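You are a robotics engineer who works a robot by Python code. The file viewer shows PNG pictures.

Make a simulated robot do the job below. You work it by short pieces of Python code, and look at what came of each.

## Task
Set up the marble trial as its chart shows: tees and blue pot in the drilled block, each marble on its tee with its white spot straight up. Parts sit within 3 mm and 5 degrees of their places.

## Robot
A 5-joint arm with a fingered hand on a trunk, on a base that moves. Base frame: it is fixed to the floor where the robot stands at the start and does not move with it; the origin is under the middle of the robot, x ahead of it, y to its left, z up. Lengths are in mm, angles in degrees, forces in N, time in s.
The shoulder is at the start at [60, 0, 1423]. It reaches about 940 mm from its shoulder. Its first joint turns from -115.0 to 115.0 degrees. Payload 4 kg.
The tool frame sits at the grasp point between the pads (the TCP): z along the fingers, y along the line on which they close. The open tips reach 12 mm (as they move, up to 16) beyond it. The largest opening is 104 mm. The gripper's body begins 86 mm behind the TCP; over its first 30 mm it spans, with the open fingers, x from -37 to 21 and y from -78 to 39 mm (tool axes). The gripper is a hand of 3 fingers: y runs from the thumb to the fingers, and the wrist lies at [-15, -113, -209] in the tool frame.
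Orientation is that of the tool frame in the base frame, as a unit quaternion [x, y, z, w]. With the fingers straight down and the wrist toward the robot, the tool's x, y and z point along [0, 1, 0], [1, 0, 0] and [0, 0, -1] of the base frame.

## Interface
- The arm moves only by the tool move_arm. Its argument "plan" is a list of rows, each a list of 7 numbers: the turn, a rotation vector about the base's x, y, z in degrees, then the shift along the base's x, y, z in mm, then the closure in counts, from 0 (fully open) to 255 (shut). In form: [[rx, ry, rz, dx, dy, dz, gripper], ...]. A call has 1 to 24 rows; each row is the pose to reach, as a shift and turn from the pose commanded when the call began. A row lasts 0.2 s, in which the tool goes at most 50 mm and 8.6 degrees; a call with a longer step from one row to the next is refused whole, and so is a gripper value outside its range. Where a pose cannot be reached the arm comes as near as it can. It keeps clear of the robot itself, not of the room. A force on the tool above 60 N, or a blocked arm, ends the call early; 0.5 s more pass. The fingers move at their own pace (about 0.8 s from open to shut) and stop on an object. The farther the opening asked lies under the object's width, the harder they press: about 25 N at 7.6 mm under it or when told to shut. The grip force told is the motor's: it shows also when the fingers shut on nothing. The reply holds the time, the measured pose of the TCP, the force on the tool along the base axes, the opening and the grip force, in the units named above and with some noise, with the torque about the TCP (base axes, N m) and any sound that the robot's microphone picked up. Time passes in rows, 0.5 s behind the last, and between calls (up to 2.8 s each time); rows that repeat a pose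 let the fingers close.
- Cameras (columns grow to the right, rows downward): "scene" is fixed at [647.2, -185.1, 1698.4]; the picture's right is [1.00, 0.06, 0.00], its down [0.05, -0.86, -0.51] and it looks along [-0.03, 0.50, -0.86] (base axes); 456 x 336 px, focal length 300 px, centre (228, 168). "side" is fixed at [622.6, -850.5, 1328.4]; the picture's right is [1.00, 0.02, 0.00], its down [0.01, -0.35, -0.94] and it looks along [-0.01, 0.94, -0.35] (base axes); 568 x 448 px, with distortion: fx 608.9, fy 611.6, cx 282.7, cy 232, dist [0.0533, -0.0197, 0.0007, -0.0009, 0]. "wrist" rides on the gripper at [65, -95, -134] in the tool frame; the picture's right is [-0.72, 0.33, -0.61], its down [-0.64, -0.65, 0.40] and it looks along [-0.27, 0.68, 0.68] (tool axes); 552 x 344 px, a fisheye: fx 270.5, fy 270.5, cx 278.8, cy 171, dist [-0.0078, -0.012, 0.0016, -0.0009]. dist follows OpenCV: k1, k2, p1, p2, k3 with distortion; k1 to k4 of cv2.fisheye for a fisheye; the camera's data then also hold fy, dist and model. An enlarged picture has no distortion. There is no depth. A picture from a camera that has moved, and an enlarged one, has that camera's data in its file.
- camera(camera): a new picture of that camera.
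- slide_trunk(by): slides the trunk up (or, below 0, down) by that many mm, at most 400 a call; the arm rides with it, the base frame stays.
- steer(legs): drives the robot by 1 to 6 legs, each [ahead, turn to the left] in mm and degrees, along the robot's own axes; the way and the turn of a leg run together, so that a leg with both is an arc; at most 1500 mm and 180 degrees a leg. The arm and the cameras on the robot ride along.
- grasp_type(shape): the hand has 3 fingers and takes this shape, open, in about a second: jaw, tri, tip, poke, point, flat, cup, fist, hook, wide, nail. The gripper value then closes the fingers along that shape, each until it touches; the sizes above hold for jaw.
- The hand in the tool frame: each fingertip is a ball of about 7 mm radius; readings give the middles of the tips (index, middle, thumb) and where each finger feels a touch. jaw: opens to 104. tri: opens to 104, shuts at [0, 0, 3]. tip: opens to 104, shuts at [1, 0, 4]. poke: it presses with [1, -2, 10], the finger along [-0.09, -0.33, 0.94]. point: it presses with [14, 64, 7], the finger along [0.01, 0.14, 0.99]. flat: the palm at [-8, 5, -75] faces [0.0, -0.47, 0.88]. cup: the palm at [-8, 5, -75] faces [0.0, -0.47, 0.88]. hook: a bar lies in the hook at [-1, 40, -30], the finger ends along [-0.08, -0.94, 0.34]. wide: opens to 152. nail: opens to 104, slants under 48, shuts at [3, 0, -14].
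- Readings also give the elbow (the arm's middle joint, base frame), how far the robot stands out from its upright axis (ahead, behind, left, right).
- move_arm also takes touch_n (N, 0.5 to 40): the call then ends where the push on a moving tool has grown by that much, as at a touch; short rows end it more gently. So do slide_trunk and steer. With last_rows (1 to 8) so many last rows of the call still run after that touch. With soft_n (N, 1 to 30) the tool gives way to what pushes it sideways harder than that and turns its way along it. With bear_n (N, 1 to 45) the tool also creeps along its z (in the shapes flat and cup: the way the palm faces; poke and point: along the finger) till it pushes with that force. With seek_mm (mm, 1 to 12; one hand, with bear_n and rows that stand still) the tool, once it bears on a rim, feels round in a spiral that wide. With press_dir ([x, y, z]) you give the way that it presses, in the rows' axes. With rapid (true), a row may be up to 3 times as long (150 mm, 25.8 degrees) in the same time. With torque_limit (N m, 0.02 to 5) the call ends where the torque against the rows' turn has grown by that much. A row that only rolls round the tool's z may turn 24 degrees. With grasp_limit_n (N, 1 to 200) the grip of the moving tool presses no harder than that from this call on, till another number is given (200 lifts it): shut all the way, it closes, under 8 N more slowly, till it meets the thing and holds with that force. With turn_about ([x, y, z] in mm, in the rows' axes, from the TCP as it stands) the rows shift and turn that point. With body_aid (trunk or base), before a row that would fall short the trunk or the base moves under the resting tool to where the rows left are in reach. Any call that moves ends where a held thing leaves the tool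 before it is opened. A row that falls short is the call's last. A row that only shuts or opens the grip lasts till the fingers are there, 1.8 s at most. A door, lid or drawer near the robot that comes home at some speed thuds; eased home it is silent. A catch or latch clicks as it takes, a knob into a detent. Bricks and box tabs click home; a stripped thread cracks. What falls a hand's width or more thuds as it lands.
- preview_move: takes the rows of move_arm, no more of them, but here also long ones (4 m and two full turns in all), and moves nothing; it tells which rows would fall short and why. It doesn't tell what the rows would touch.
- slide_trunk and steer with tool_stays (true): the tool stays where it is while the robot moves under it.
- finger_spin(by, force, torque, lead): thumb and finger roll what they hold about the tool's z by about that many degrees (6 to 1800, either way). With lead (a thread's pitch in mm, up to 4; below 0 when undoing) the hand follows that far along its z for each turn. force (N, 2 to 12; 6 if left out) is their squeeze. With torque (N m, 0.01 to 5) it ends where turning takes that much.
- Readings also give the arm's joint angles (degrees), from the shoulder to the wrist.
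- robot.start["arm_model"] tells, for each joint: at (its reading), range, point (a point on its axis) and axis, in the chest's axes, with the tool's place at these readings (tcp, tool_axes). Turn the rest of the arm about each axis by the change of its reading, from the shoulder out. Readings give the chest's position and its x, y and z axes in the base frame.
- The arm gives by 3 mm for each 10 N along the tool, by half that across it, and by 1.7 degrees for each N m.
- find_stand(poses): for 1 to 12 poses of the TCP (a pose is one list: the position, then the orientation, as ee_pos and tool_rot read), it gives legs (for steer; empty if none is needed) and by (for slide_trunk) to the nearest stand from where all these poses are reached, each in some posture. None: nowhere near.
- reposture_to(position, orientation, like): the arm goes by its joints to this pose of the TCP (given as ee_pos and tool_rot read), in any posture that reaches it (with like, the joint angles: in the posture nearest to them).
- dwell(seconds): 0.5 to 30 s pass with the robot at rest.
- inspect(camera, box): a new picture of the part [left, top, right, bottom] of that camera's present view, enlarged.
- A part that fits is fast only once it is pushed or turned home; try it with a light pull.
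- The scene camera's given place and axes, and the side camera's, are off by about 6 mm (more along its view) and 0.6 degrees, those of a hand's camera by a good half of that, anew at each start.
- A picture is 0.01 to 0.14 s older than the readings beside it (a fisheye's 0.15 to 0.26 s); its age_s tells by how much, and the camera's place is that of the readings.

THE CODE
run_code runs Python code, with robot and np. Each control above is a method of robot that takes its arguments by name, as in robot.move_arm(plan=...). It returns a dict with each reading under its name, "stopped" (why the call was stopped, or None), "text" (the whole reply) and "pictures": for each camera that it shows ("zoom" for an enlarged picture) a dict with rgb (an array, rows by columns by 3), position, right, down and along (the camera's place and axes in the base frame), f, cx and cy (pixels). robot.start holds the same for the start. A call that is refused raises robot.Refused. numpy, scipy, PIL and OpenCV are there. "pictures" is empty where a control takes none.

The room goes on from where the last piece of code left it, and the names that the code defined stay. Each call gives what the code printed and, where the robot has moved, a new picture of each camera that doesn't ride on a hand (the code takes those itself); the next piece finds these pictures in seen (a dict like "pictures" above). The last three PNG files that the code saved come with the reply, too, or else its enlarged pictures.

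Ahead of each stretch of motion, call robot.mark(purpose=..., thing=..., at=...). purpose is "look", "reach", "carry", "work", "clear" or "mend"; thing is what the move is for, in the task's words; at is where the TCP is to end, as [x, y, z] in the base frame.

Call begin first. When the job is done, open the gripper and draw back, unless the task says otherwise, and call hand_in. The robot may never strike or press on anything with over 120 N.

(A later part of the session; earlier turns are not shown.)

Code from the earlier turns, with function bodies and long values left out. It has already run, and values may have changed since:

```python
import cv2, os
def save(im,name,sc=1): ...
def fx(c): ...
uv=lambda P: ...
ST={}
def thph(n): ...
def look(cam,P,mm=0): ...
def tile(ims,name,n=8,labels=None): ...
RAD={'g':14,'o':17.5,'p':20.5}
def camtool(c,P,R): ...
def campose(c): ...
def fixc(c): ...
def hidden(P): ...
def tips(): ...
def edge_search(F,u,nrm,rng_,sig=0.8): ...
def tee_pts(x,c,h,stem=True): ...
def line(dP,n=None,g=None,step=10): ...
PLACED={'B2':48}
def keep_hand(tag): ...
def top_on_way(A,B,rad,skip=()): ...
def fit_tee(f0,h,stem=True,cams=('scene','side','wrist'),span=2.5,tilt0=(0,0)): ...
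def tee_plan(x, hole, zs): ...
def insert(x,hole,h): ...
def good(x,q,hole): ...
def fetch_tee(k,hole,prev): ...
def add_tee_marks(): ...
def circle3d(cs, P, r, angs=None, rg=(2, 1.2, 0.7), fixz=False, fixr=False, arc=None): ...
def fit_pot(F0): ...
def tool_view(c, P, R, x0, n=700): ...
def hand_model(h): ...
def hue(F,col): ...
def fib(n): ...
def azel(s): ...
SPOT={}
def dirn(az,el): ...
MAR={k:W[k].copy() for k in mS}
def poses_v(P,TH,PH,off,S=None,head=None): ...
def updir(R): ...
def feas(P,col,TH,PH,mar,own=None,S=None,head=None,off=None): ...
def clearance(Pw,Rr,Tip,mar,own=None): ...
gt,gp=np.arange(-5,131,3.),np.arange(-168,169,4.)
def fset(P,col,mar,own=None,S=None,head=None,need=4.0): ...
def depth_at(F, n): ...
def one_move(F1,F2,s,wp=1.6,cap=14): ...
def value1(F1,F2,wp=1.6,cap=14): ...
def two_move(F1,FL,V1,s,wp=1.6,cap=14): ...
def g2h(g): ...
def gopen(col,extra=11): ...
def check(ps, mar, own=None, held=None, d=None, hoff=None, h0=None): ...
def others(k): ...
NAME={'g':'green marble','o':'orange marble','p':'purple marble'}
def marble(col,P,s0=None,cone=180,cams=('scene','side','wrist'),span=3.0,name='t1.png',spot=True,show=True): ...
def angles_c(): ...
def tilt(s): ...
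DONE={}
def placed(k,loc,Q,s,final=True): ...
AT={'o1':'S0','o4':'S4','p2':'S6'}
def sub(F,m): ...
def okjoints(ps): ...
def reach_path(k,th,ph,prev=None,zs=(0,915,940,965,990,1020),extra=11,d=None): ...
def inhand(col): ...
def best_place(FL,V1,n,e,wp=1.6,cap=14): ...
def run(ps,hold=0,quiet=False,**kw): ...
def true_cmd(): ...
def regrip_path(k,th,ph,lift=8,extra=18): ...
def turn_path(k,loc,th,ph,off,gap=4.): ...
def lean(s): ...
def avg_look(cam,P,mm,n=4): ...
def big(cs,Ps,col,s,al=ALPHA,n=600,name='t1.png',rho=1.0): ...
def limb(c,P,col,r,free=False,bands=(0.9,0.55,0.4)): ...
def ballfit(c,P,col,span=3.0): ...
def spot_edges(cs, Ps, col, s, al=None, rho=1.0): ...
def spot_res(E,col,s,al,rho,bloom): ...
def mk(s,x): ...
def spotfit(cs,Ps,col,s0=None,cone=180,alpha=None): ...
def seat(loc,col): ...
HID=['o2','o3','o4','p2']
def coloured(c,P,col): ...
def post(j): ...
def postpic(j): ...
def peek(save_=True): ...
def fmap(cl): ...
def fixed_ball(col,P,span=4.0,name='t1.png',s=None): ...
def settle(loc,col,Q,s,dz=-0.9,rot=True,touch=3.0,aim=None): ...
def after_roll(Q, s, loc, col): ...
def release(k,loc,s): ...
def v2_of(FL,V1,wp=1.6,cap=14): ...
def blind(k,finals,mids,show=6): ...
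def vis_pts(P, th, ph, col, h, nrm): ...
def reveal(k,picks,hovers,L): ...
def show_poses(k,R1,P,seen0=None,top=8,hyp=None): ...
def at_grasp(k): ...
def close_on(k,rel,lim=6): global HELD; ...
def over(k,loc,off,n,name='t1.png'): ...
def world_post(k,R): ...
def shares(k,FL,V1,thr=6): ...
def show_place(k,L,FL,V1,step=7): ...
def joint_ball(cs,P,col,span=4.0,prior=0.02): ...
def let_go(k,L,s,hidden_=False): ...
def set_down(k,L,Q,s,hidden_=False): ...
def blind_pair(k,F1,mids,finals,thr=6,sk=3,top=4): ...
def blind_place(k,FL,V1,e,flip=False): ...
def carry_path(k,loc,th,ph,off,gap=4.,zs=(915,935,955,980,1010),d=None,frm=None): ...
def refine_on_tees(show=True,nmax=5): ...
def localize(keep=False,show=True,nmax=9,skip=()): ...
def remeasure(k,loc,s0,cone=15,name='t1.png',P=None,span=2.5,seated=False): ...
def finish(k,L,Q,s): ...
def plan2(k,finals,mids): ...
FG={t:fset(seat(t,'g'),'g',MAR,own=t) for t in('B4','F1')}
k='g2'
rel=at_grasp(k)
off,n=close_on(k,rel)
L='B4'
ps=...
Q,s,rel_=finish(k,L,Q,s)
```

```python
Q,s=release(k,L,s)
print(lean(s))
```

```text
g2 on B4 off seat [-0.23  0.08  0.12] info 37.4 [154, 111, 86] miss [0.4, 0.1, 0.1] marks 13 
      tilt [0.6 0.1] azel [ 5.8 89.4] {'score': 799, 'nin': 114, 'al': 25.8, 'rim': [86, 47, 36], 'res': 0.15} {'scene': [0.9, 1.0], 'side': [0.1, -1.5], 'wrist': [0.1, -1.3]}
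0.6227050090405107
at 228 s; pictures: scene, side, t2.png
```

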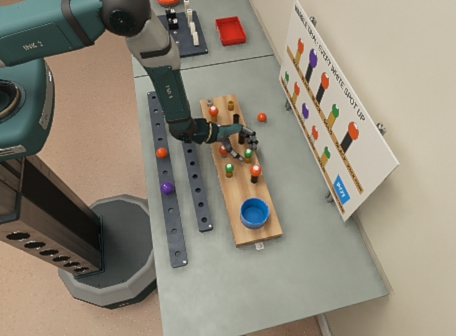

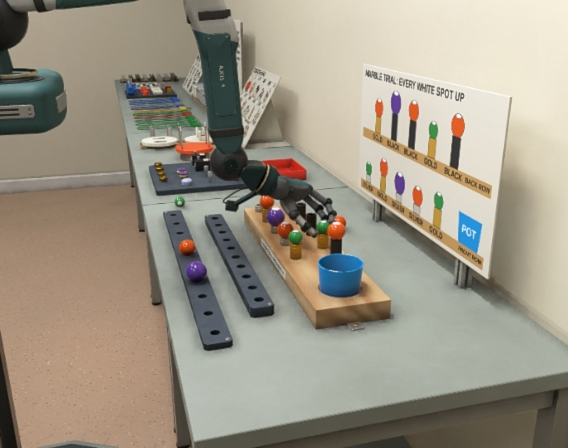

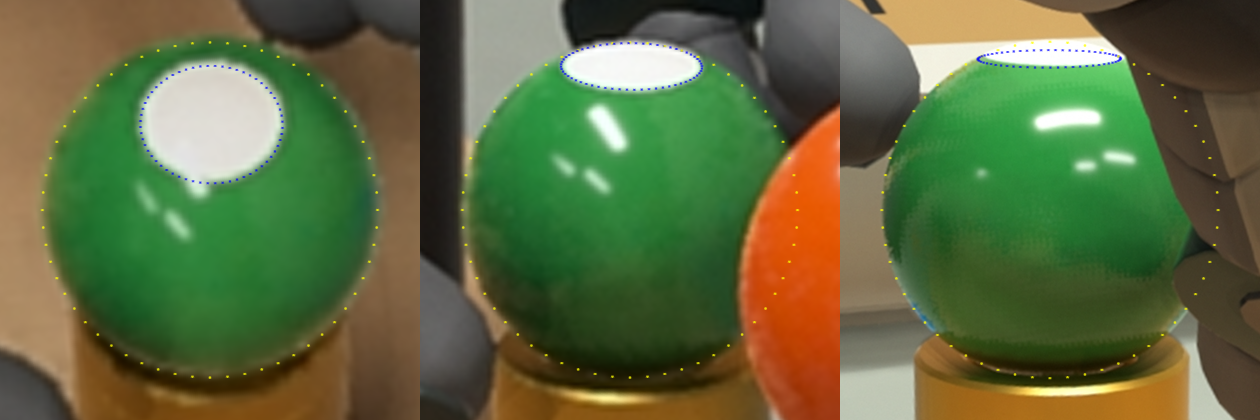

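```python
placed(k,L,Q,s)
print({k_:np.round(uv(v),0) for k_,v in MAR.items()})
print(SPOT.keys(), HID, AT, PLACED, DONE)
```

```text
{'g1': array([506., 625., 817.]), 'g2': array([755., 145., 884.]), 'o1': array([683., 184., 872.]), 'o2': array([682., 340., 888.]), 'p1': array([683., 262., 876.]), 'o3': array([862., 329., 820.]), 'o4': array([479., 249., 830.]), 'p2': array([479., 108., 833.]), 'o5': array([756.,  67., 904.]), 'g3': array([683., 106., 884.])}
dict_keys(['g1', 'g2', 'p1', 'o5', 'g3', 'o1', 'o2']) ['o3', 'o4', 'p2'] {'o4': 'S4', 'p2': 'S6', 'o5': 'B5', 'g3': 'F5', 'p1': 'F3', 'o2': 'F2', 'o1': 'F4', 'g2': 'B4'} {'B2': 48, 'B1': 32, 'F2': 32, 'F1': 16, 'B3': 48, 'B4': 32, 'F3': 16, 'B5': 48, 'F4': 16, 'F5': 32} {'B5': 'o5', 'F5': 'g3', 'F3': 'p1', 'F2': 'o2', 'F4': 'o1', 'B4': 'g2'}
at 228 s; pictures: none, as the robot has not moved
```

```python
import time
t0=time.time()
for j in ['o3','o4','p2']:
    pass
blind('o4',['B1','B3'],['B2','B3'])
print(time.time()-t0)
```

```text
34.0 -56.0 dep 6.6 mean grips 2.13
34.0 -52.0 dep 8.7 mean grips 2.14
34.0 -48.0 dep 9.0 mean grips 2.14
37.0 -52.0 dep 6.7 mean grips 2.14
37.0 -48.0 dep 8.6 mean grips 2.14
37.0 -44.0 dep 8.9 mean grips 2.15
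16.409770488739014
at 228 s; pictures: none, as the robot has not moved
```

```python
tile([postpic(j) for j in HID],'t3.png',labels=HID)
```

```text
at 228 s; pictures: t3.png
```

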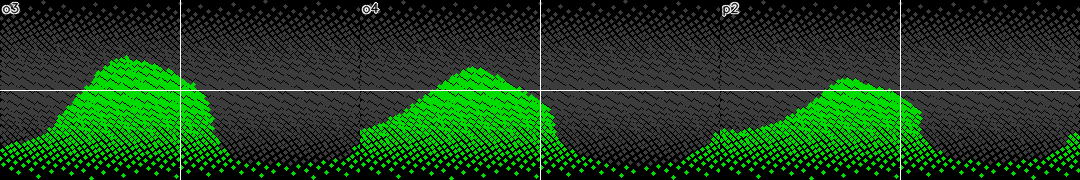

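```python
peek()
t0=time.time()
B4_=blind('o4',['B1','B3'],['B2','B3','B1'],show=10)
print(); B3_=blind('o3',['B1','B3'],['B2','B3','B1'],show=10)
print(time.time()-t0)
def fpic(F):
    D=F['depall'].reshape(len(gt),len(gp)); im=np.clip(D*12,0,255).astype(np.uint8); im=cv2.resize(im,None,fx=4,fy=4,interpolation=cv2.INTER_NEAREST); return np.dstack([im]*3)
tile([fpic(B4_['F1']),fpic(B3_['F1'])]+[fpic(B4_['FF'][t]) for t in('B1','B2','B3')],'t2.png',labels=['o4','o3','B1','B2','B3'])
```

```text
34.0 -56.0 dep 6.6 mean grips 2.13
34.0 -52.0 dep 8.7 mean grips 2.14
34.0 -48.0 dep 9.0 mean grips 2.14
37.0 -52.0 dep 6.7 mean grips 2.14
37.0 -48.0 dep 8.6 mean grips 2.14
37.0 -44.0 dep 8.9 mean grips 2.15
40.0 -48.0 dep 6.7 mean grips 2.15
34.0 -44.0 dep 6.9 mean grips 2.15
46.0 -44.0 dep 6.2 mean grips 2.15
43.0 -44.0 dep 8.2 mean grips 2.15

61.0 -4.0 dep 9.0 mean grips 2.17
61.0 -12.0 dep 9.0 mean grips 2.17
61.0 -8.0 dep 9.0 mean grips 2.17
61.0 0.0 dep 9.0 mean grips 2.17
61.0 -24.0 dep 6.2 mean grips 2.17
61.0 -16.0 dep 7.9 mean grips 2.17
61.0 4.0 dep 9.0 mean grips 2.17
58.0 -20.0 dep 9.7 mean grips 2.17
58.0 -32.0 dep 6.3 mean grips 2.17
58.0 -28.0 dep 7.1 mean grips 2.17
42.317697286605835
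at 228 s; pictures: t3.png, t2.png
```

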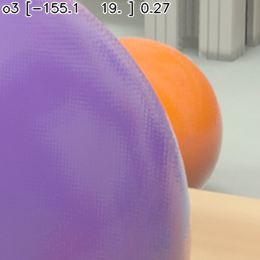

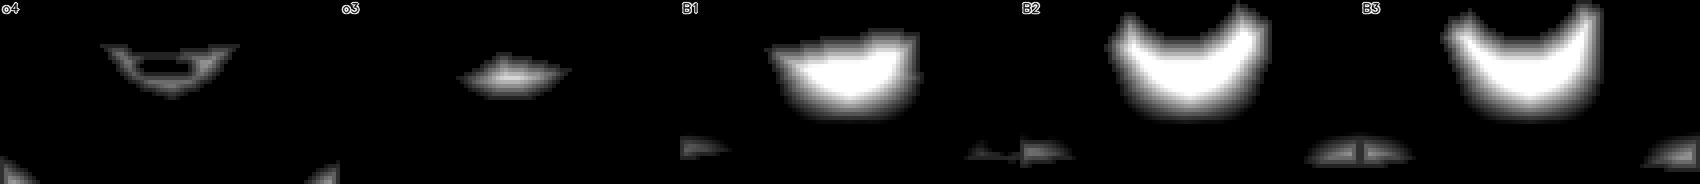

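```python
t0=time.time()
FF3,VV3=blind_pair('o3',B3_['F1'],['B1','B2','B3'],['B1','B3'],sk=2)
print()
FF4,VV4=blind_pair('o4',B4_['F1'],['B1','B2','B3'],['B1','B3'],sk=2)
print(time.time()-t0)
```

```text
(0.412, 0, 0.45, 'B1', (61.0, 12.0), (22.0, 52.0), 9, 7)
(0.407, 0, 0.44, 'B1', (61.0, 20.0), (22.0, 52.0), 7, 7)
(0.624, 0, 0.69, 'B2', (58.0, -24.0), (1.0, 48.0), 8, 7)
(0.612, 0, 0.68, 'B2', (58.0, -32.0), (1.0, 48.0), 6, 7)
(0.645, 0, 0.71, 'B3', (61.0, -20.0), (-2.0, 52.0), 7, 6)
(0.632, 0, 0.7, 'B3', (58.0, -32.0), (-2.0, 52.0), 6, 6)
(0.211, 1, 0.3, 'B1', (58.0, -32.0), (106.0, -156.0), 6, 7)
(0.207, 1, 0.31, 'B1', (61.0, -12.0), (106.0, -156.0), 9, 7)
(0.45, 1, 0.54, 'B2', (61.0, -4.0), (109.0, -136.0), 9, 6)
(0.45, 1, 0.54, 'B2', (61.0, -12.0), (109.0, -144.0), 9, 7)
(0.493, 1, 0.58, 'B3', (61.0, -20.0), (112.0, -144.0), 7, 6)
(0.463, 1, 0.55, 'B3', (58.0, -24.0), (112.0, -144.0), 8, 6)

(0.509, 0, 0.58, 'B1', (34.0, -48.0), (22.0, 52.0), 9, 7)
(0.495, 0, 0.56, 'B1', (34.0, -56.0), (22.0, 44.0), 7, 9)
(0.655, 0, 0.72, 'B2', (34.0, -48.0), (1.0, 48.0), 9, 7)
(0.643, 0, 0.72, 'B2', (34.0, -56.0), (1.0, 48.0), 7, 7)
(0.691, 0, 0.77, 'B3', (34.0, -56.0), (-2.0, 52.0), 7, 6)
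(0.681, 0, 0.75, 'B3', (34.0, -48.0), (-2.0, 52.0), 9, 6)
(0.535, 1, 0.61, 'B1', (130.0, -144.0), (34.0, -76.0), 8, 7)
(0.5, 1, 0.58, 'B1', (127.0, -148.0), (37.0, -76.0), 7, 6)
(0.656, 1, 0.75, 'B2', (130.0, -144.0), (10.0, -64.0), 8, 7)
(0.627, 1, 0.72, 'B2', (127.0, -148.0), (10.0, -64.0), 7, 7)
(0.705, 1, 0.8, 'B3', (130.0, -144.0), (13.0, -76.0), 8, 8)
(0.672, 1, 0.76, 'B3', (127.0, -148.0), (16.0, -80.0), 7, 7)
54.83860921859741
at 228 s; pictures: none, as the robot has not moved
```

```python
k='o3'
DAVG=np.array([0.8,0,-0.8])
ps,mid=reach_path(k,58,-22,prev='g2')
print(len(ps),mid)
```

```text
reach z 918 [14. 24. 25. 21. 21. 25. 25. 25. 25. 13.  8.] 
   marbles [ 4.  4.  7. 21. 21. 25. 25. 19.  8.  4.  3.]
11 9
at 228 s; pictures: none, as the robot has not moved
```

```python
robot.mark(purpose="reach", thing=NAME['o'], at=MAR[k].round(0).tolist())
run(ps,hold=3)
rel=at_grasp(k)
```

```text
t 230.4 P [730.1, 566.7, 822.8] err [ 1.9 -0.4 -0.6] ang [ 27.2  57.9 -22.1] rerr [ 0.04 -0.14 -0.1 ] F [-0.3, -0.5, -1.1] open 43.4 gf 0.1 stop None
    mean force: [-0.02, -0.04, -0.02]
    fingertips: [[6.1, 28.7, 4.4], [-11.1, 29.5, 4.2], [0.1, -31.0, 2.3]]
    joints allow a turn about the tool's z of: [0.0, 0.0]
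loc ['TB1'] rms 0.04 true-cmd [ 1.12  0.68 -0.6 ] [ 0.06 -0.13 -0.05] read-cmd [ 1.9 -0.4 -0.6]
   tees ['B1'] edges 27 of 32 shift [-0.42 -0.66 -0.01 -0.01  0.01 -0.  ] d [ 0.68 -0.01 -0.63]
wrist sees it [-0.53 -0.44 -0.49] q 0.55
spot? [-115.2   22.4] {'score': 17, 'nin': 0, 'al': 24.4}
marble in tool [-2.37 -1.82  4.01] wanted [-2.5 -1.3  3.3]
at 230 s; pictures: scene, side, t2.png
```

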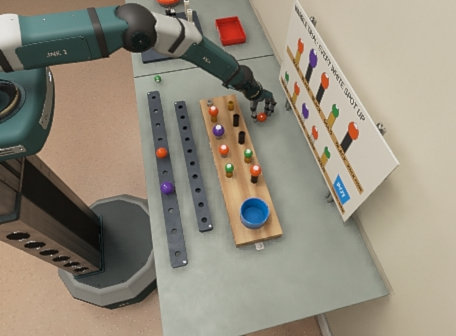

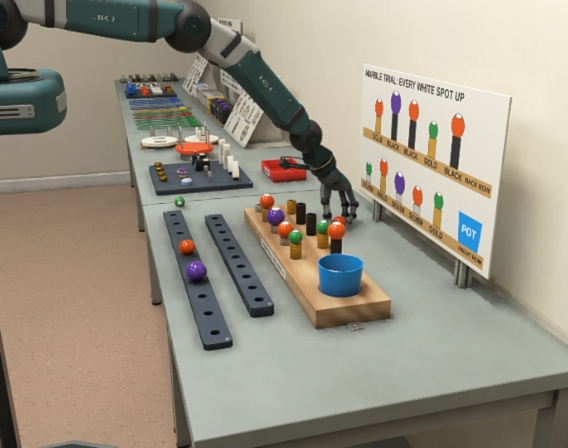

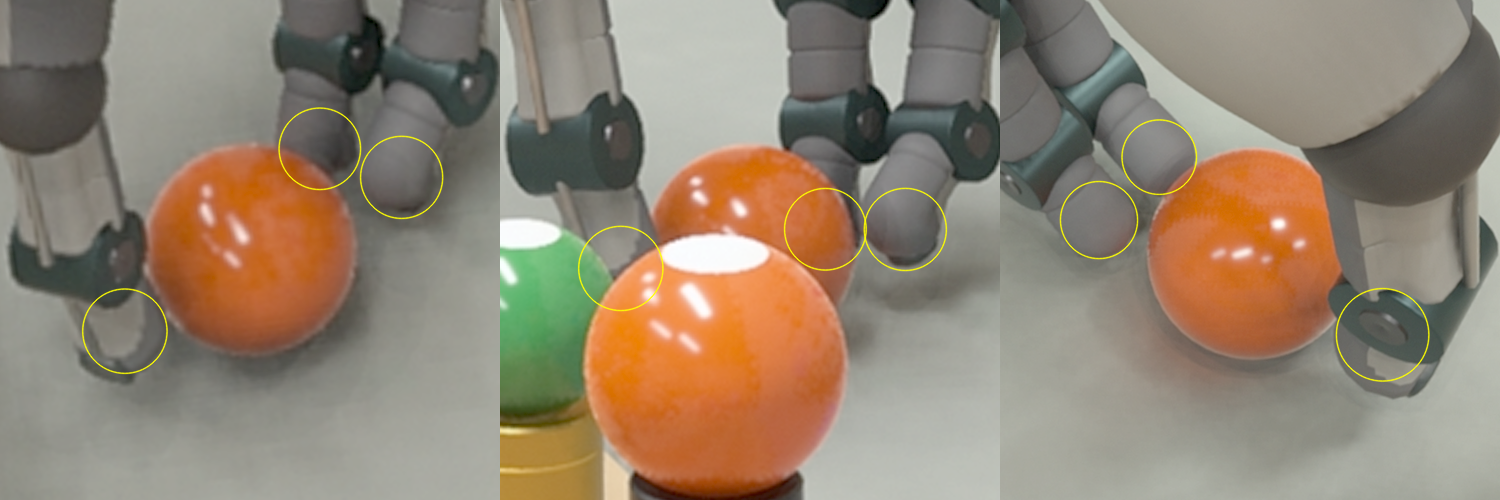

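```python
off,n=close_on(k,rel)
print(off,n)
if n is None:
    for L_ in ('B2','B3'):
        print(L_, blind_place(k,FF3[L_],VV3[L_],angles_c()))
    save(postpic(k),'t3.png')
```

```text
t 231.7 P [730.1, 566.7, 822.9] err [ 1.9 -0.4 -0.5] ang [ 27.2  57.9 -22.1] rerr [ 0.04 -0.14 -0.1 ] F [-0.4, -0.7, -0.2] open 29.2 gf 4.3 stop None
    mean force: [0.14, -0.18, -0.03]
    fingertips: [[5.9, 20.3, 4.5], [-10.8, 21.3, 3.8], [0.7, -23.8, 3.4]]
    touch: [[3.9, 15.1, 4.4], [-8.6, 16.3, 4.2], [-0.9, -17.6, 4.4]]
    joints allow a turn about the tool's z of: [0.0, 0.0]
o at [729.87 562.75 819.8 ] q [('scene', 0.36), ('side', 0.27), ('wrist', 0.52)] miss [0.41, 0.31, 0.92] spot [164.6 -44.8] {'score': 6, 'nin': 0, 'al': 24.4}
in tool [-2.38 -2.78  4.42]
[-2.37564847 -2.78256584  4.42094778] None
blind place 1.0 48.0 dep 7.2 share 0.54 of 752
B2 (1.0, 48.0)
blind place -2.0 52.0 dep 6.0 share 0.58 of 752
B3 (-2.0, 52.0)
at 232 s; pictures: scene, side, t1.png, t3.png
```

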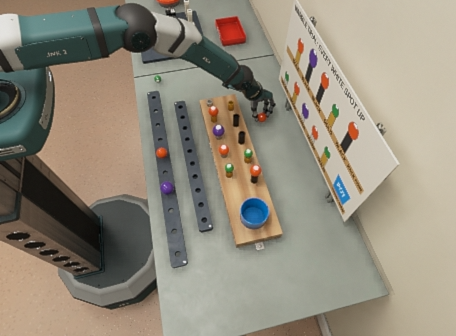

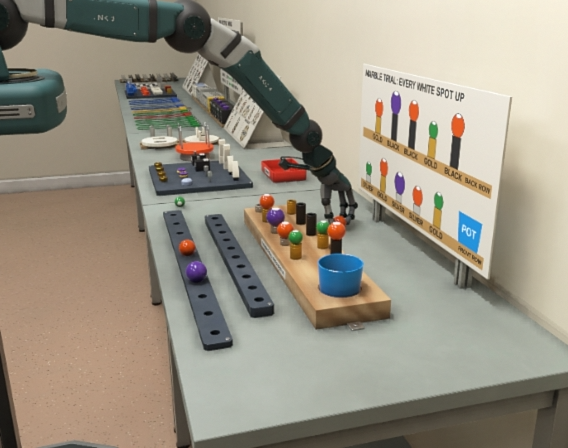

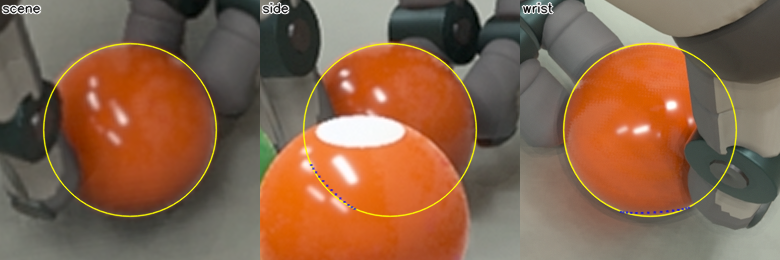

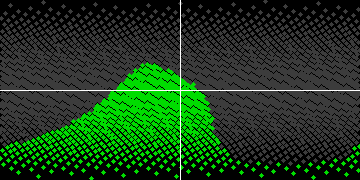

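```python
L='B3'
for a_,b_ in [(-2,52),(1,52),(1,48),(4,52),(4,56)]:
    F=FF3[L]; i=np.flatnonzero((F['th']==a_)&(F['ph']==b_)); print(a_,b_,F['dep'][i],F['cl'][i])
ps,cl=carry_path(k,L,0,52,off)
print(len(ps))
```

```text
-2 52 [6.] [6.28710127]
1 52 [9.] [6.9843049]
1 48 [7.20398009] [5.94621658]
4 52 [12.] [7.69275761]
4 56 [12.] [8.72768116]
carry z 927 [ 8. 25. 25. 25. 25. 25. 25. 25. 25. 25. 25. 25. 25. 25. 24. 22. 14.  7.]
18
at 232 s; pictures: none, as the robot has not moved
```

```python
robot.mark(purpose="carry", thing=NAME['o'], at=seat(L,'o').round(0).tolist())
run(ps,hold=3)
Q,s=over(k,L,off,None)
```

```text
t 236.1 P [656.9, 429.3, 912.6] err [ 0.9  0.1 -1.2] ang [14.8  0.4 52.1] rerr [-0.01  0.41 -0.09] F [-0.4, -0.3, -1.2] open 26.8 gf 6.1 stop None
    mean force: [0.15, 0.06, -0.51]
    fingertips: [[5.9, 20.3, 4.5], [-9.9, 21.6, 3.8], [-0.4, -23.4, 2.8]]
    touch: [[3.4, 15.0, 5.1], [-9.2, 16.0, 4.9], [-0.6, -17.6, 4.5]]
    joints allow a turn about the tool's z of: [0.0, 0.0]
    o3 on B3 off seat [1.69 0.2  4.31] info 31.8 [65, 79, 115] miss [0.0, 0.3, 0.1] marks 10 
      tilt [  1.9 -27.4] azel [-85.9  62.5] {'score': 94, 'nin': 14, 'al': 21.8} {}
      centre vs hand [ 1.3 -0.3 -0.3]
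at 236 s; pictures: scene, side, t1.png, t2.png
```

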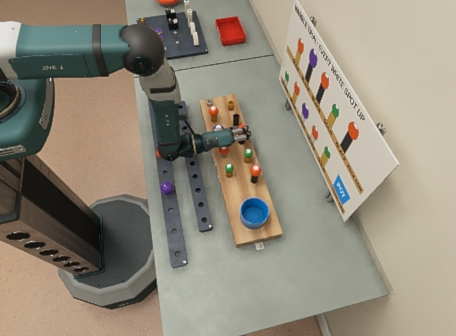

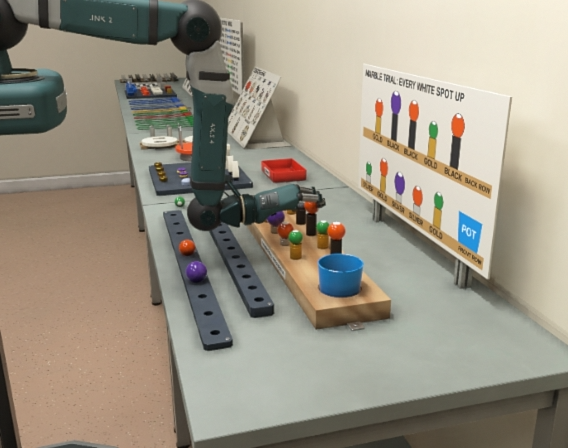

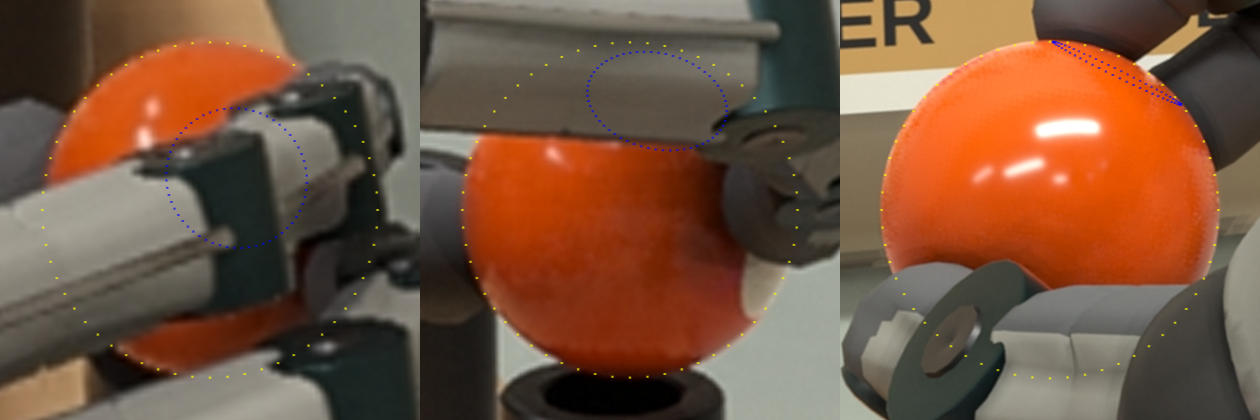

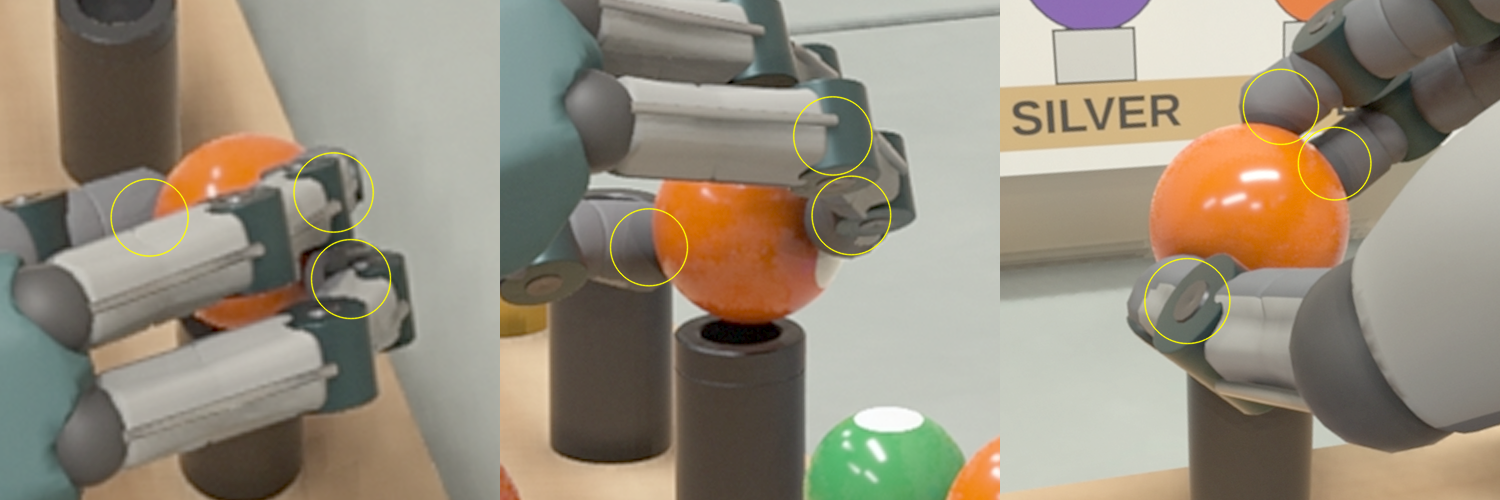

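```python
cs=[look('side',Q,RAD['o']*4)]
f=ballfit(cs[0],Q,'o',1.2); C=fixc(cs[0])['position']; Pi=C+(f[0]-C)*np.linalg.norm(Q-C)/np.linalg.norm(f[0]-C)
s,inf,_=spotfit(cs,[Pi],'o',dirn(-10,-22),25); inf.pop('seen'); print(azel(s),inf)
big(cs,[Pi],'o',s,n=600,name='t1.png')
n=ST['Rv'].inv().apply(s); print(n, thph(n))
FO={t:fset(seat(t,'o'),'o',others(k),own=t) for t in('B1','B2','B3')}
for Lm in('B3','B2'):
    for t in('B1','B3'):
        V1=value1(FO[Lm],FO[t]); print(Lm,t,end=' '); a_,b_,s2=best_place(FO[Lm],V1,n,angles_c()); print('    then',one_move(FO[Lm],FO[t],s2))
for t in('B1','B3'): print('as it is',t,one_move(FO['B3'],FO[t],s))
```

```text
[-41.7  -8.8] {'score': 39, 'nin': 17, 'al': 24.4, 'rim': [18], 'res': 0.02}
[-0.50536907  0.78329647  0.36200655] (-49.50992631912884, -51.1147460313749)
B3 B1 place 7.0 -60.0 dep 7.2 v 8.7 spot [11.5 33. ]
    then {'score': 9.2, 'pick': (79.0, 20.0), 'place': (22.2, 30.9), 'dep': (6.0, 9.2)}
B3 B3 place 10.0 -60.0 dep 9.8 v 13.6 spot [11.3 30. ]
    then {'score': 14.2, 'pick': (67.0, 44.0), 'place': (7.5, 55.2), 'dep': (9.0, 14.5)}
B2 B1 place 7.0 -60.0 dep 6.0 v 9.3 spot [19.1 33. ]
    then {'score': 9.2, 'pick': (79.0, 20.0), 'place': (22.2, 30.8), 'dep': (6.0, 9.2)}
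B2 B3 place 10.0 -60.0 dep 9.0 v 13.6 spot [18.9 30. ]
    then {'score': 14.2, 'pick': (67.0, 44.0), 'place': (7.5, 55.1), 'dep': (9.0, 14.5)}
as it is B1 {'score': 0.1, 'pick': (52.0, 0.0), 'place': (-34.8, -54.2), 'dep': (32.5, 0.0)}
as it is B3 {'score': 0.1, 'pick': (52.0, 0.0), 'place': (-34.8, -54.2), 'dep': (32.5, 0.0)}
at 236 s; pictures: t1.png
```

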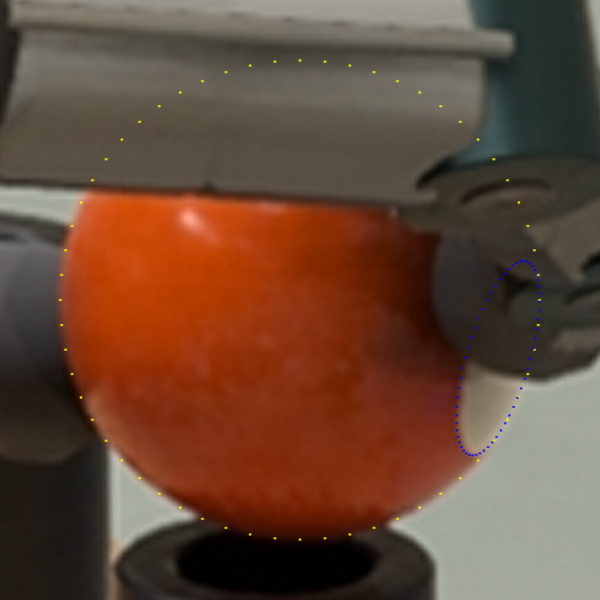

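```python
off=ST['Rv'].inv().apply(Q-ST['Pv']); print(off)
F=FO['B3']
for a_,b_ in [(7,-60),(7,-64),(10,-60),(10,-64),(7,-56),(10,-56),(4,-60)]:
    i=np.flatnonzero((F['th']==a_)&(F['ph']==b_))
    if len(i): s2=F['M'][i[0]]@n; print(a_,b_,F['dep'][i].round(1),F['cl'][i].round(1),azel(s2),one_move(F,FO['B1'],s2))
ps,mid=turn_path(k,'B3',8,-60,off); print(len(ps),mid)
```

```text
[-2.99481829 -1.83708749  5.24873166]
7 -60 [7.2] [6.4] [11.5 33. ] {'score': 9.2, 'pick': (79.0, 20.0), 'place': (22.2, 30.9), 'dep': (6.0, 9.2)}
7 -64 [6.] [7.4] [14.7 32.4] {'score': 8.7, 'pick': (79.0, 16.0), 'place': (21.7, 29.6), 'dep': (6.5, 8.7)}
10 -60 [9.8] [7.2] [11.3 30. ] {'score': 6.8, 'pick': (82.0, 12.0), 'place': (22.1, 22.6), 'dep': (4.3, 8.4)}
10 -64 [9.] [8.1] [14.4 29.4] {'score': 7.1, 'pick': (82.0, 8.0), 'place': (21.7, 21.3), 'dep': (4.5, 7.4)}
7 -56 [5.] [5.5] [ 8.2 33.3] {'score': 9.5, 'pick': (79.0, 20.0), 'place': (22.4, 27.9), 'dep': (6.0, 9.4)}
10 -56 [7.2] [6.3] [ 8.1 30.3] {'score': 6.8, 'pick': (82.0, 12.0), 'place': (22.4, 19.6), 'dep': (4.3, 7.3)}
4 -60 [5.] [5.7] [11.8 35.9] {'score': 11.2, 'pick': (79.0, 12.0), 'place': (25.1, 22.5), 'dep': (7.0, 11.1)}
turn (3, 10) [ 8. 11. 12. 11. 11. 10.  9.  9.  8.  8.  8.  8.  8.  8.  9.  9.  9.  9.  9.  8.  7.]
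21 5
at 236 s; pictures: none, as the robot has not moved
```

```python
ps,mid=turn_path(k,'B3',6,-60,off); print(len(ps),mid)
robot.mark(purpose="work", thing=NAME['o'], at=seat(L,'o').round(0).tolist())
run(ps,hold=3)
Q,s=over(k,L,off,n)
```

```text
turn (3, 10) [ 8. 11. 12. 11. 11. 10.  9.  9.  8.  8.  8.  8.  8.  8.  8.  9.  9.  9.  9.  8.  7.]
21 5
t 241.0 P [652.2, 436.1, 906.2] err [ 0.1  0.4 -2.4] ang [ 21.6   5.9 -59.9] rerr [ 0.1  -0.04  0.02] F [-0.7, 0.2, 0.2] open 27.5 gf 5.8 stop None
    mean force: [0.25, 0.25, -0.28]
    fingertips: [[6.2, 19.1, 3.8], [-10.5, 20.8, 3.9], [0.2, -24.4, 3.3]]
    touch: [[3.9, 15.6, 5.6], [-9.4, 15.7, 5.2], [-0.2, -19.6, 3.6]]
    joints allow a turn about the tool's z of: [0.0, 0.0]
    o3 on B3 off seat [-0.3   0.41  5.27] info 51.2 [114, 143, 114] miss [0.5, 0.1, 0.0] marks 10 
      tilt [52.7  8.9] azel [11.  35.8] {'score': 124, 'nin': 43, 'al': 24.2, 'rim': [41, 0, 0], 'res': 0.03} {'scene': [52.8, 8.9]}
      expected [11.7 34.2] apart 1.7 centre vs hand [-0.1 -0.6 -0.5]
at 241 s; pictures: scene, side, t1.png, t2.png
```

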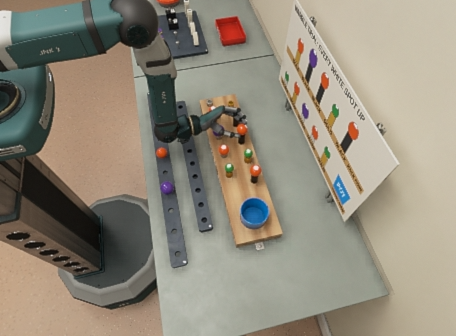

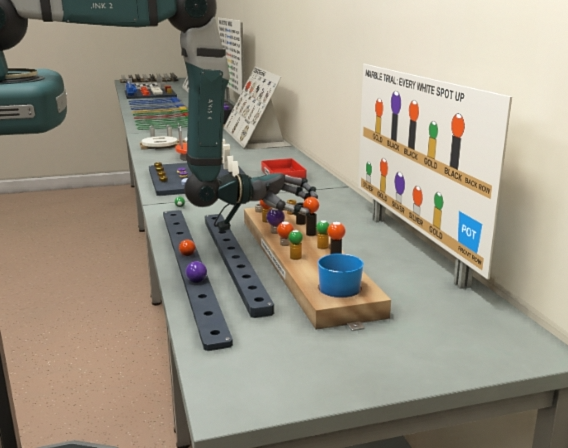

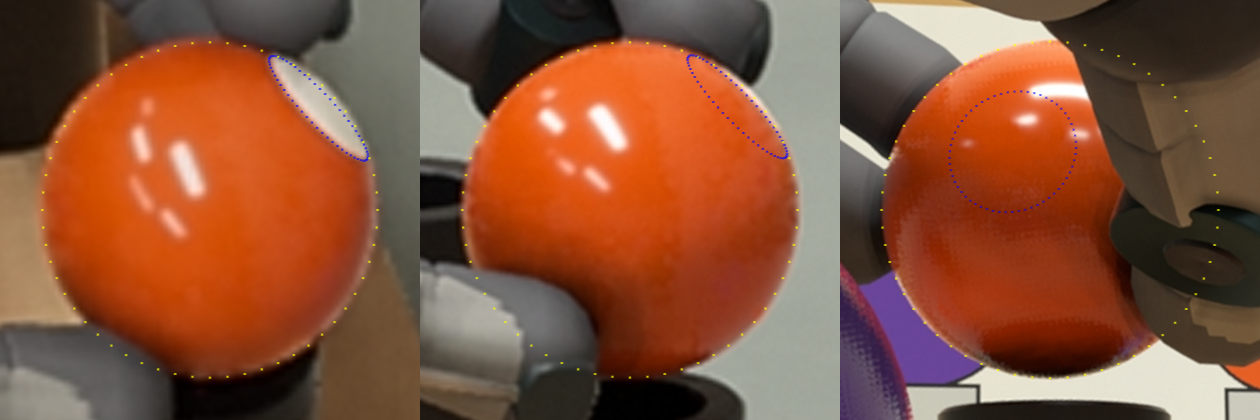

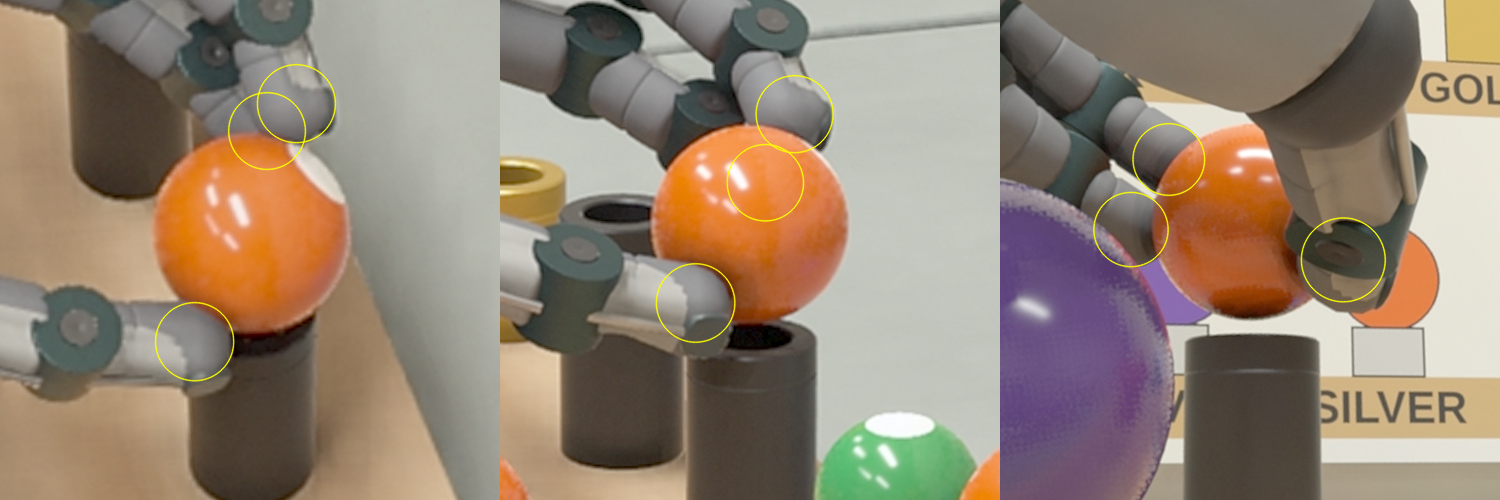

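```python
robot.mark(purpose="carry", thing=NAME['o'], at=seat(L,'o').round(0).tolist())
Q,s=set_down(k,L,Q,s)
SPOT[k]=s.copy(); HID.remove(k)
for t in('B1','B3'): print(t,one_move(FO['B3'],FO[t],s))
```

```text
to 6.0 -60.0 [5. 2.]
t 242.0 P [651.7, 434.9, 901.3] err [-0.7 -0.4 -1.5] ang [ 21.6   5.9 -59.9] rerr [ 0.16 -0.04 -0.02] F [0.0, -0.7, 0.8] open 27.4 gf 5.9 stop None
    mean force: [0.24, 0.33, 1.02]
    fingertips: [[6.2, 19.1, 3.8], [-10.5, 20.8, 3.9], [0.2, -24.4, 3.3]]
    touch: [[4.0, 15.1, 3.9], [-8.9, 16.1, 4.7], [-1.0, -18.1, 3.9]]
    joints allow a turn about the tool's z of: [0.0, 0.0]
    o3 on B3 off seat [-0.19 -0.37  0.25] info 36.4 [101, 148, 102] miss [0.5, 0.1, 0.1] marks 10 
      tilt [52.1  9.4] azel [11.7 36.3] {'score': 125, 'nin': 42, 'al': 24.4, 'rim': [41, 0, 0], 'res': 0.03} {'scene': [52.1, 9.5]}
    o3 on B3 off seat [-0.21  0.12  0.08] info 34.3 [127, 166, 118] miss [0.5, 0.1, 0.1] marks 10 
      tilt [52.4  9.5] azel [11.7 36. ] {'score': 126, 'nin': 38, 'al': 24.6, 'rim': [41, 0, 0], 'res': 0.06} {'scene': [52.4, 9.5]}
B1 {'score': 11.2, 'pick': (79.0, 12.0), 'place': (25.2, 22.5), 'dep': (7.0, 11.1)}
B3 {'score': 14.3, 'pick': (67.0, 44.0), 'place': (13.5, 55.0), 'dep': (9.0, 18.8)}
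at 243 s; pictures: scene, side, t1.png, t2.png
```

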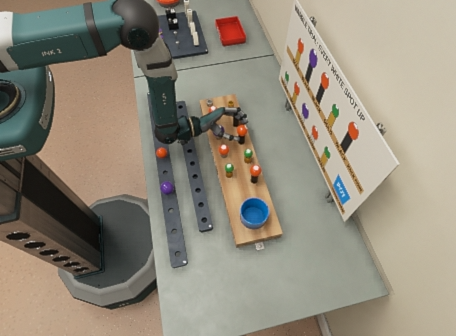

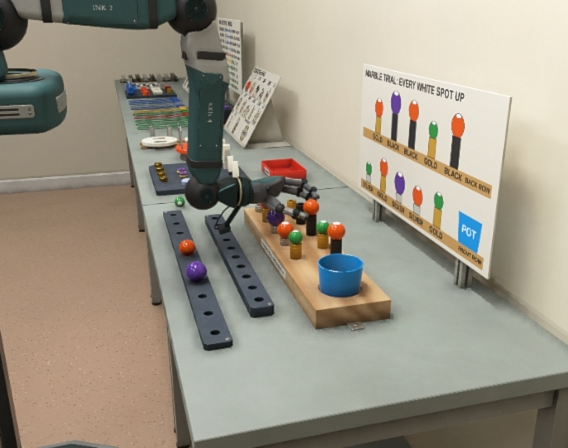

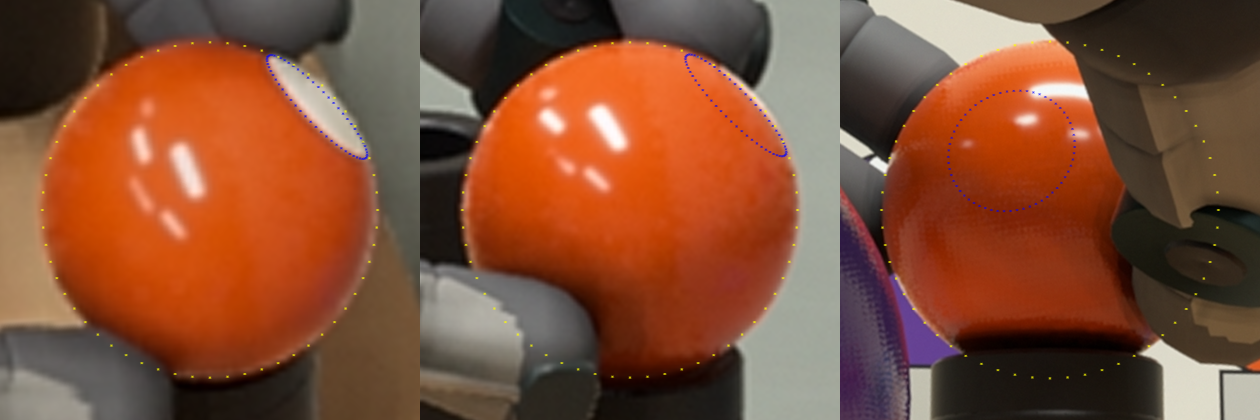

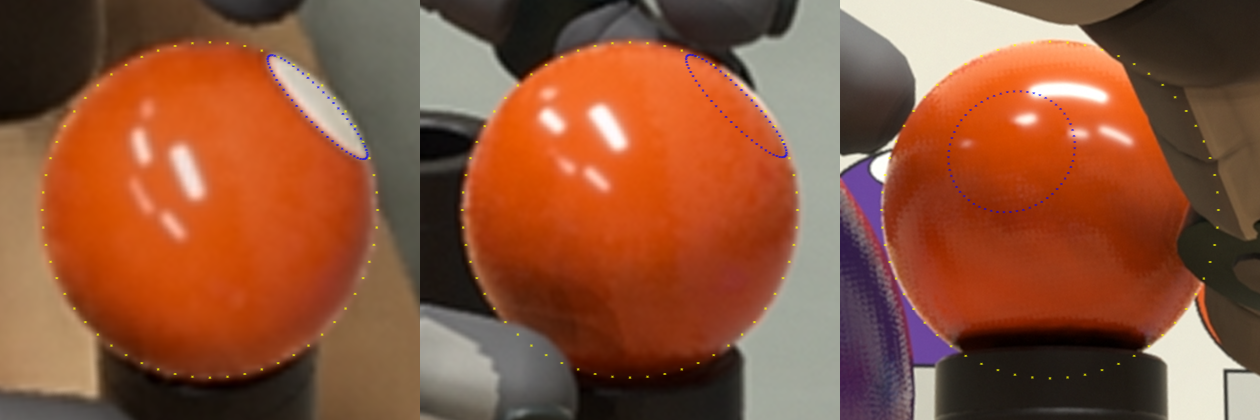

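```python
def options(F1,F2,s,mind=(5,6),top=40):
    n=np.einsum('nji,j->ni',F1['M'],s); d2,th,ph=depth_at(F2,n)
    ii=np.flatnonzero((F1['dep']>=mind[0])&(d2>=mind[1])&(F1['th']<90))
    ii=ii[np.argsort(-np.minimum(F1['dep'][ii]*1.5,d2[ii]))][:top]
    for i in sorted(ii,key=lambda i:(F1['ph'][i],F1['th'][i])): print((F1['th'][i],F1['ph'][i]),round(F1['dep'][i],1),round(F1['cl'][i],1),'->',(round(th[i],1),round(ph[i],1)),round(d2[i],1))
options(FO['B3'],FO['B1'],s)
```

```text
(79.0, -24.0) 5.4 5.7 -> (25.1, -15.7) 6.1
(79.0, -20.0) 6.0 5.9 -> (25.1, -11.4) 6.1
(79.0, -16.0) 6.5 6.1 -> (25.1, -7.2) 6.1
(79.0, -12.0) 7.0 6.2 -> (25.1, -2.9) 6.1
(79.0, -8.0) 7.2 6.4 -> (25.1, 1.3) 6.1
(79.0, -4.0) 7.5 6.5 -> (25.1, 5.6) 6.1
(79.0, 0.0) 7.7 6.6 -> (25.2, 9.8) 6.6
(79.0, 4.0) 7.5 6.5 -> (25.2, 14.0) 8.2
(76.0, 8.0) 9.9 7.3 -> (22.2, 18.0) 6.8
(79.0, 8.0) 7.2 6.4 -> (25.2, 18.3) 9.6
(76.0, 12.0) 9.4 7.1 -> (22.2, 22.2) 8.4
(79.0, 12.0) 7.0 6.2 -> (25.2, 22.5) 11.1
(73.0, 16.0) 11.0 7.8 -> (19.3, 26.2) 6.3
(76.0, 16.0) 8.8 6.9 -> (22.2, 26.5) 9.2
(79.0, 16.0) 6.5 6.1 -> (25.2, 26.7) 12.1
(73.0, 20.0) 10.3 7.5 -> (19.3, 30.4) 6.3
(76.0, 20.0) 8.2 6.7 -> (22.2, 30.6) 9.2
(79.0, 20.0) 6.0 5.9 -> (25.2, 30.9) 12.2
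(73.0, 24.0) 9.6 7.3 -> (19.3, 34.6) 6.3
(76.0, 24.0) 7.4 6.5 -> (22.3, 34.8) 9.2
(79.0, 24.0) 5.4 5.7 -> (25.2, 35.1) 12.2
(73.0, 28.0) 8.9 7.0 -> (19.3, 38.8) 6.3
(76.0, 28.0) 6.7 6.2 -> (22.3, 39.0) 9.3
(73.0, 32.0) 8.0 6.7 -> (19.3, 43.0) 6.3
(76.0, 32.0) 5.9 6.0 -> (22.3, 43.2) 9.3
(73.0, 36.0) 7.0 6.3 -> (19.3, 47.1) 6.3
(76.0, 36.0) 5.2 5.7 -> (22.3, 47.3) 9.3
at 243 s; pictures: none, as the robot has not moved
```

```python
ps,mid=regrip_path(k,80,-10); print(len(ps),mid)
```

```text
regrip lift (8, 0) [12. 15. 17. 18. 20. 22. 24. 25. 25. 25. 25. 23. 20. 17. 14. 13. 12.] 
   own [4. 5. 5. 5. 5. 6. 6. 7. 7. 8. 8. 7. 6. 5. 4. 4. 4.]
17 7.0
at 243 s; pictures: none, as the robot has not moved
```

```python
robot.mark(purpose="reach", thing=NAME['o'], at=MAR[k].round(0).tolist())
run(ps,hold=3)
rel=at_grasp(k)
```

```text
t 247.3 P [659.4, 436.1, 904.7] err [ 1.1  1.  -1.4] ang [ 17.8  79.7 -10.4] rerr [ 0.04 -0.34 -0.01] F [0.1, -0.1, 0.1] open 45.6 gf 0.1 stop None
    mean force: [-0.35, 0.01, -0.37]
    fingertips: [[5.8, 30.5, 3.2], [-11.3, 30.4, 3.7], [0.4, -30.9, 2.7]]
    joints allow a turn about the tool's z of: [0.0, 0.0]
loc ['o2', 'p1', 'TB1', 'o1', 'TF1'] rms 0.10 true-cmd [ 0.23  0.33 -1.2 ] [ 0.   -0.19 -0.04] read-cmd [ 1.1  1.  -1.4]
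   tees ['B2', 'B3', 'F2', 'B1', 'F4'] edges 99 of 116 shift [-0.05  0.03 -0.35  0.   -0.04 -0.02] d [ 0.26  0.34 -1.51]
wrist sees it [-0.14 -0.02 -0.05] q 0.44
marble in tool [-2.61 -1.81  1.62] wanted [-2.5 -1.3  3.3]
at 247 s; pictures: scene, side, t2.png
```

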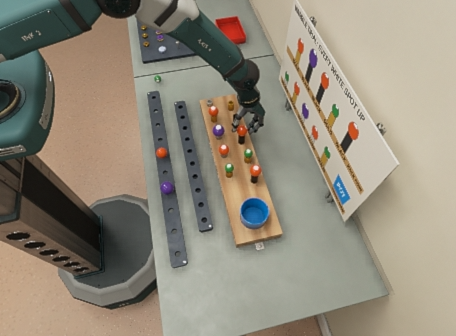

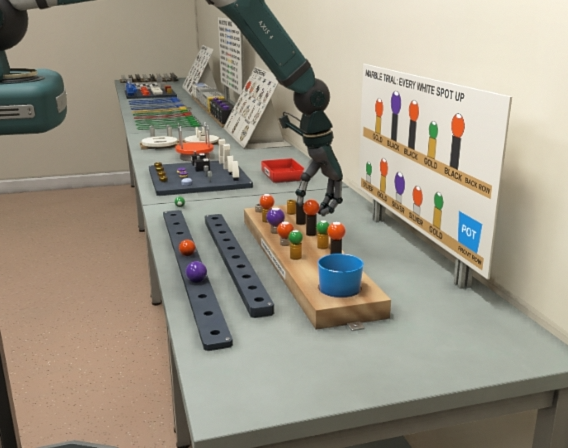

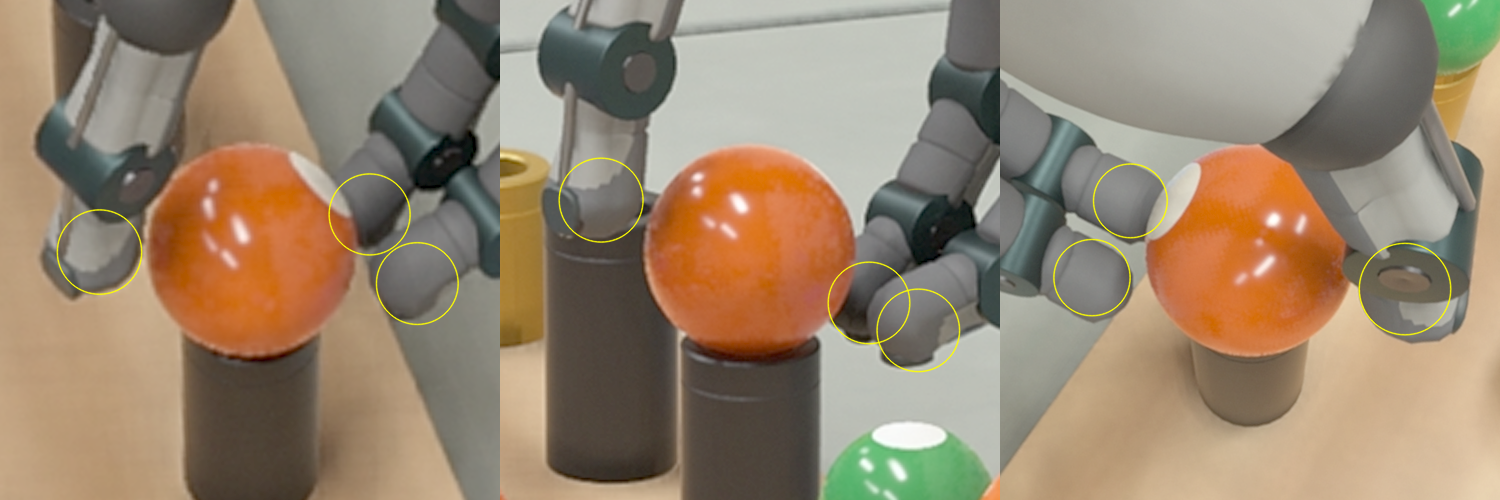

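```python
off,n=close_on(k,rel)
frm=AT.pop(k); L='B1'
th2,ph2=thph(n); print(th2,ph2,depth_at(FO[L],n[None]))
ps,cl=carry_path(k,L,th2,ph2,off,frm=frm); print(len(ps))
```

```text
t 249.1 P [659.6, 435.3, 906.7] err [ 1.1  0.1 -1. ] ang [ 17.8  79.7 -10.4] rerr [ 0.04 -0.34 -0.01] F [1.2, 0.2, -0.7] open 29.1 gf 4.5 stop None
    mean force: [0.11, 0.1, 0.26]
    fingertips: [[6.0, 20.6, 3.8], [-11.3, 22.6, 4.3], [-0.1, -24.3, 2.9]]
    touch: [[4.1, 15.5, 3.3], [-9.3, 17.1, 4.6], [-1.5, -17.8, 2.8]]
    joints allow a turn about the tool's z of: [0.0, 0.0]
o at [657.08 431.69 904.12] q [('scene', 0.27), ('side', 0.6), ('wrist', 0.38)] miss [0.24, 0.05, 0.25] spot [11.5 35.5] {'score': 302, 'nin': 76, 'al': 24.1, 'rim': [42, 0, 45], 'res': 0.06}
turned 0.5
in tool [-2.65 -2.03  3.75]
25.41982467589361 -0.970213013729011 (array([6.41617265]), array([25.41982468]), array([-0.97021301]))
carry z 925 [ 7. 18. 23. 21. 20. 20. 20. 25. 25. 14.  7.]
11
at 249 s; pictures: scene, side, t1.png
```

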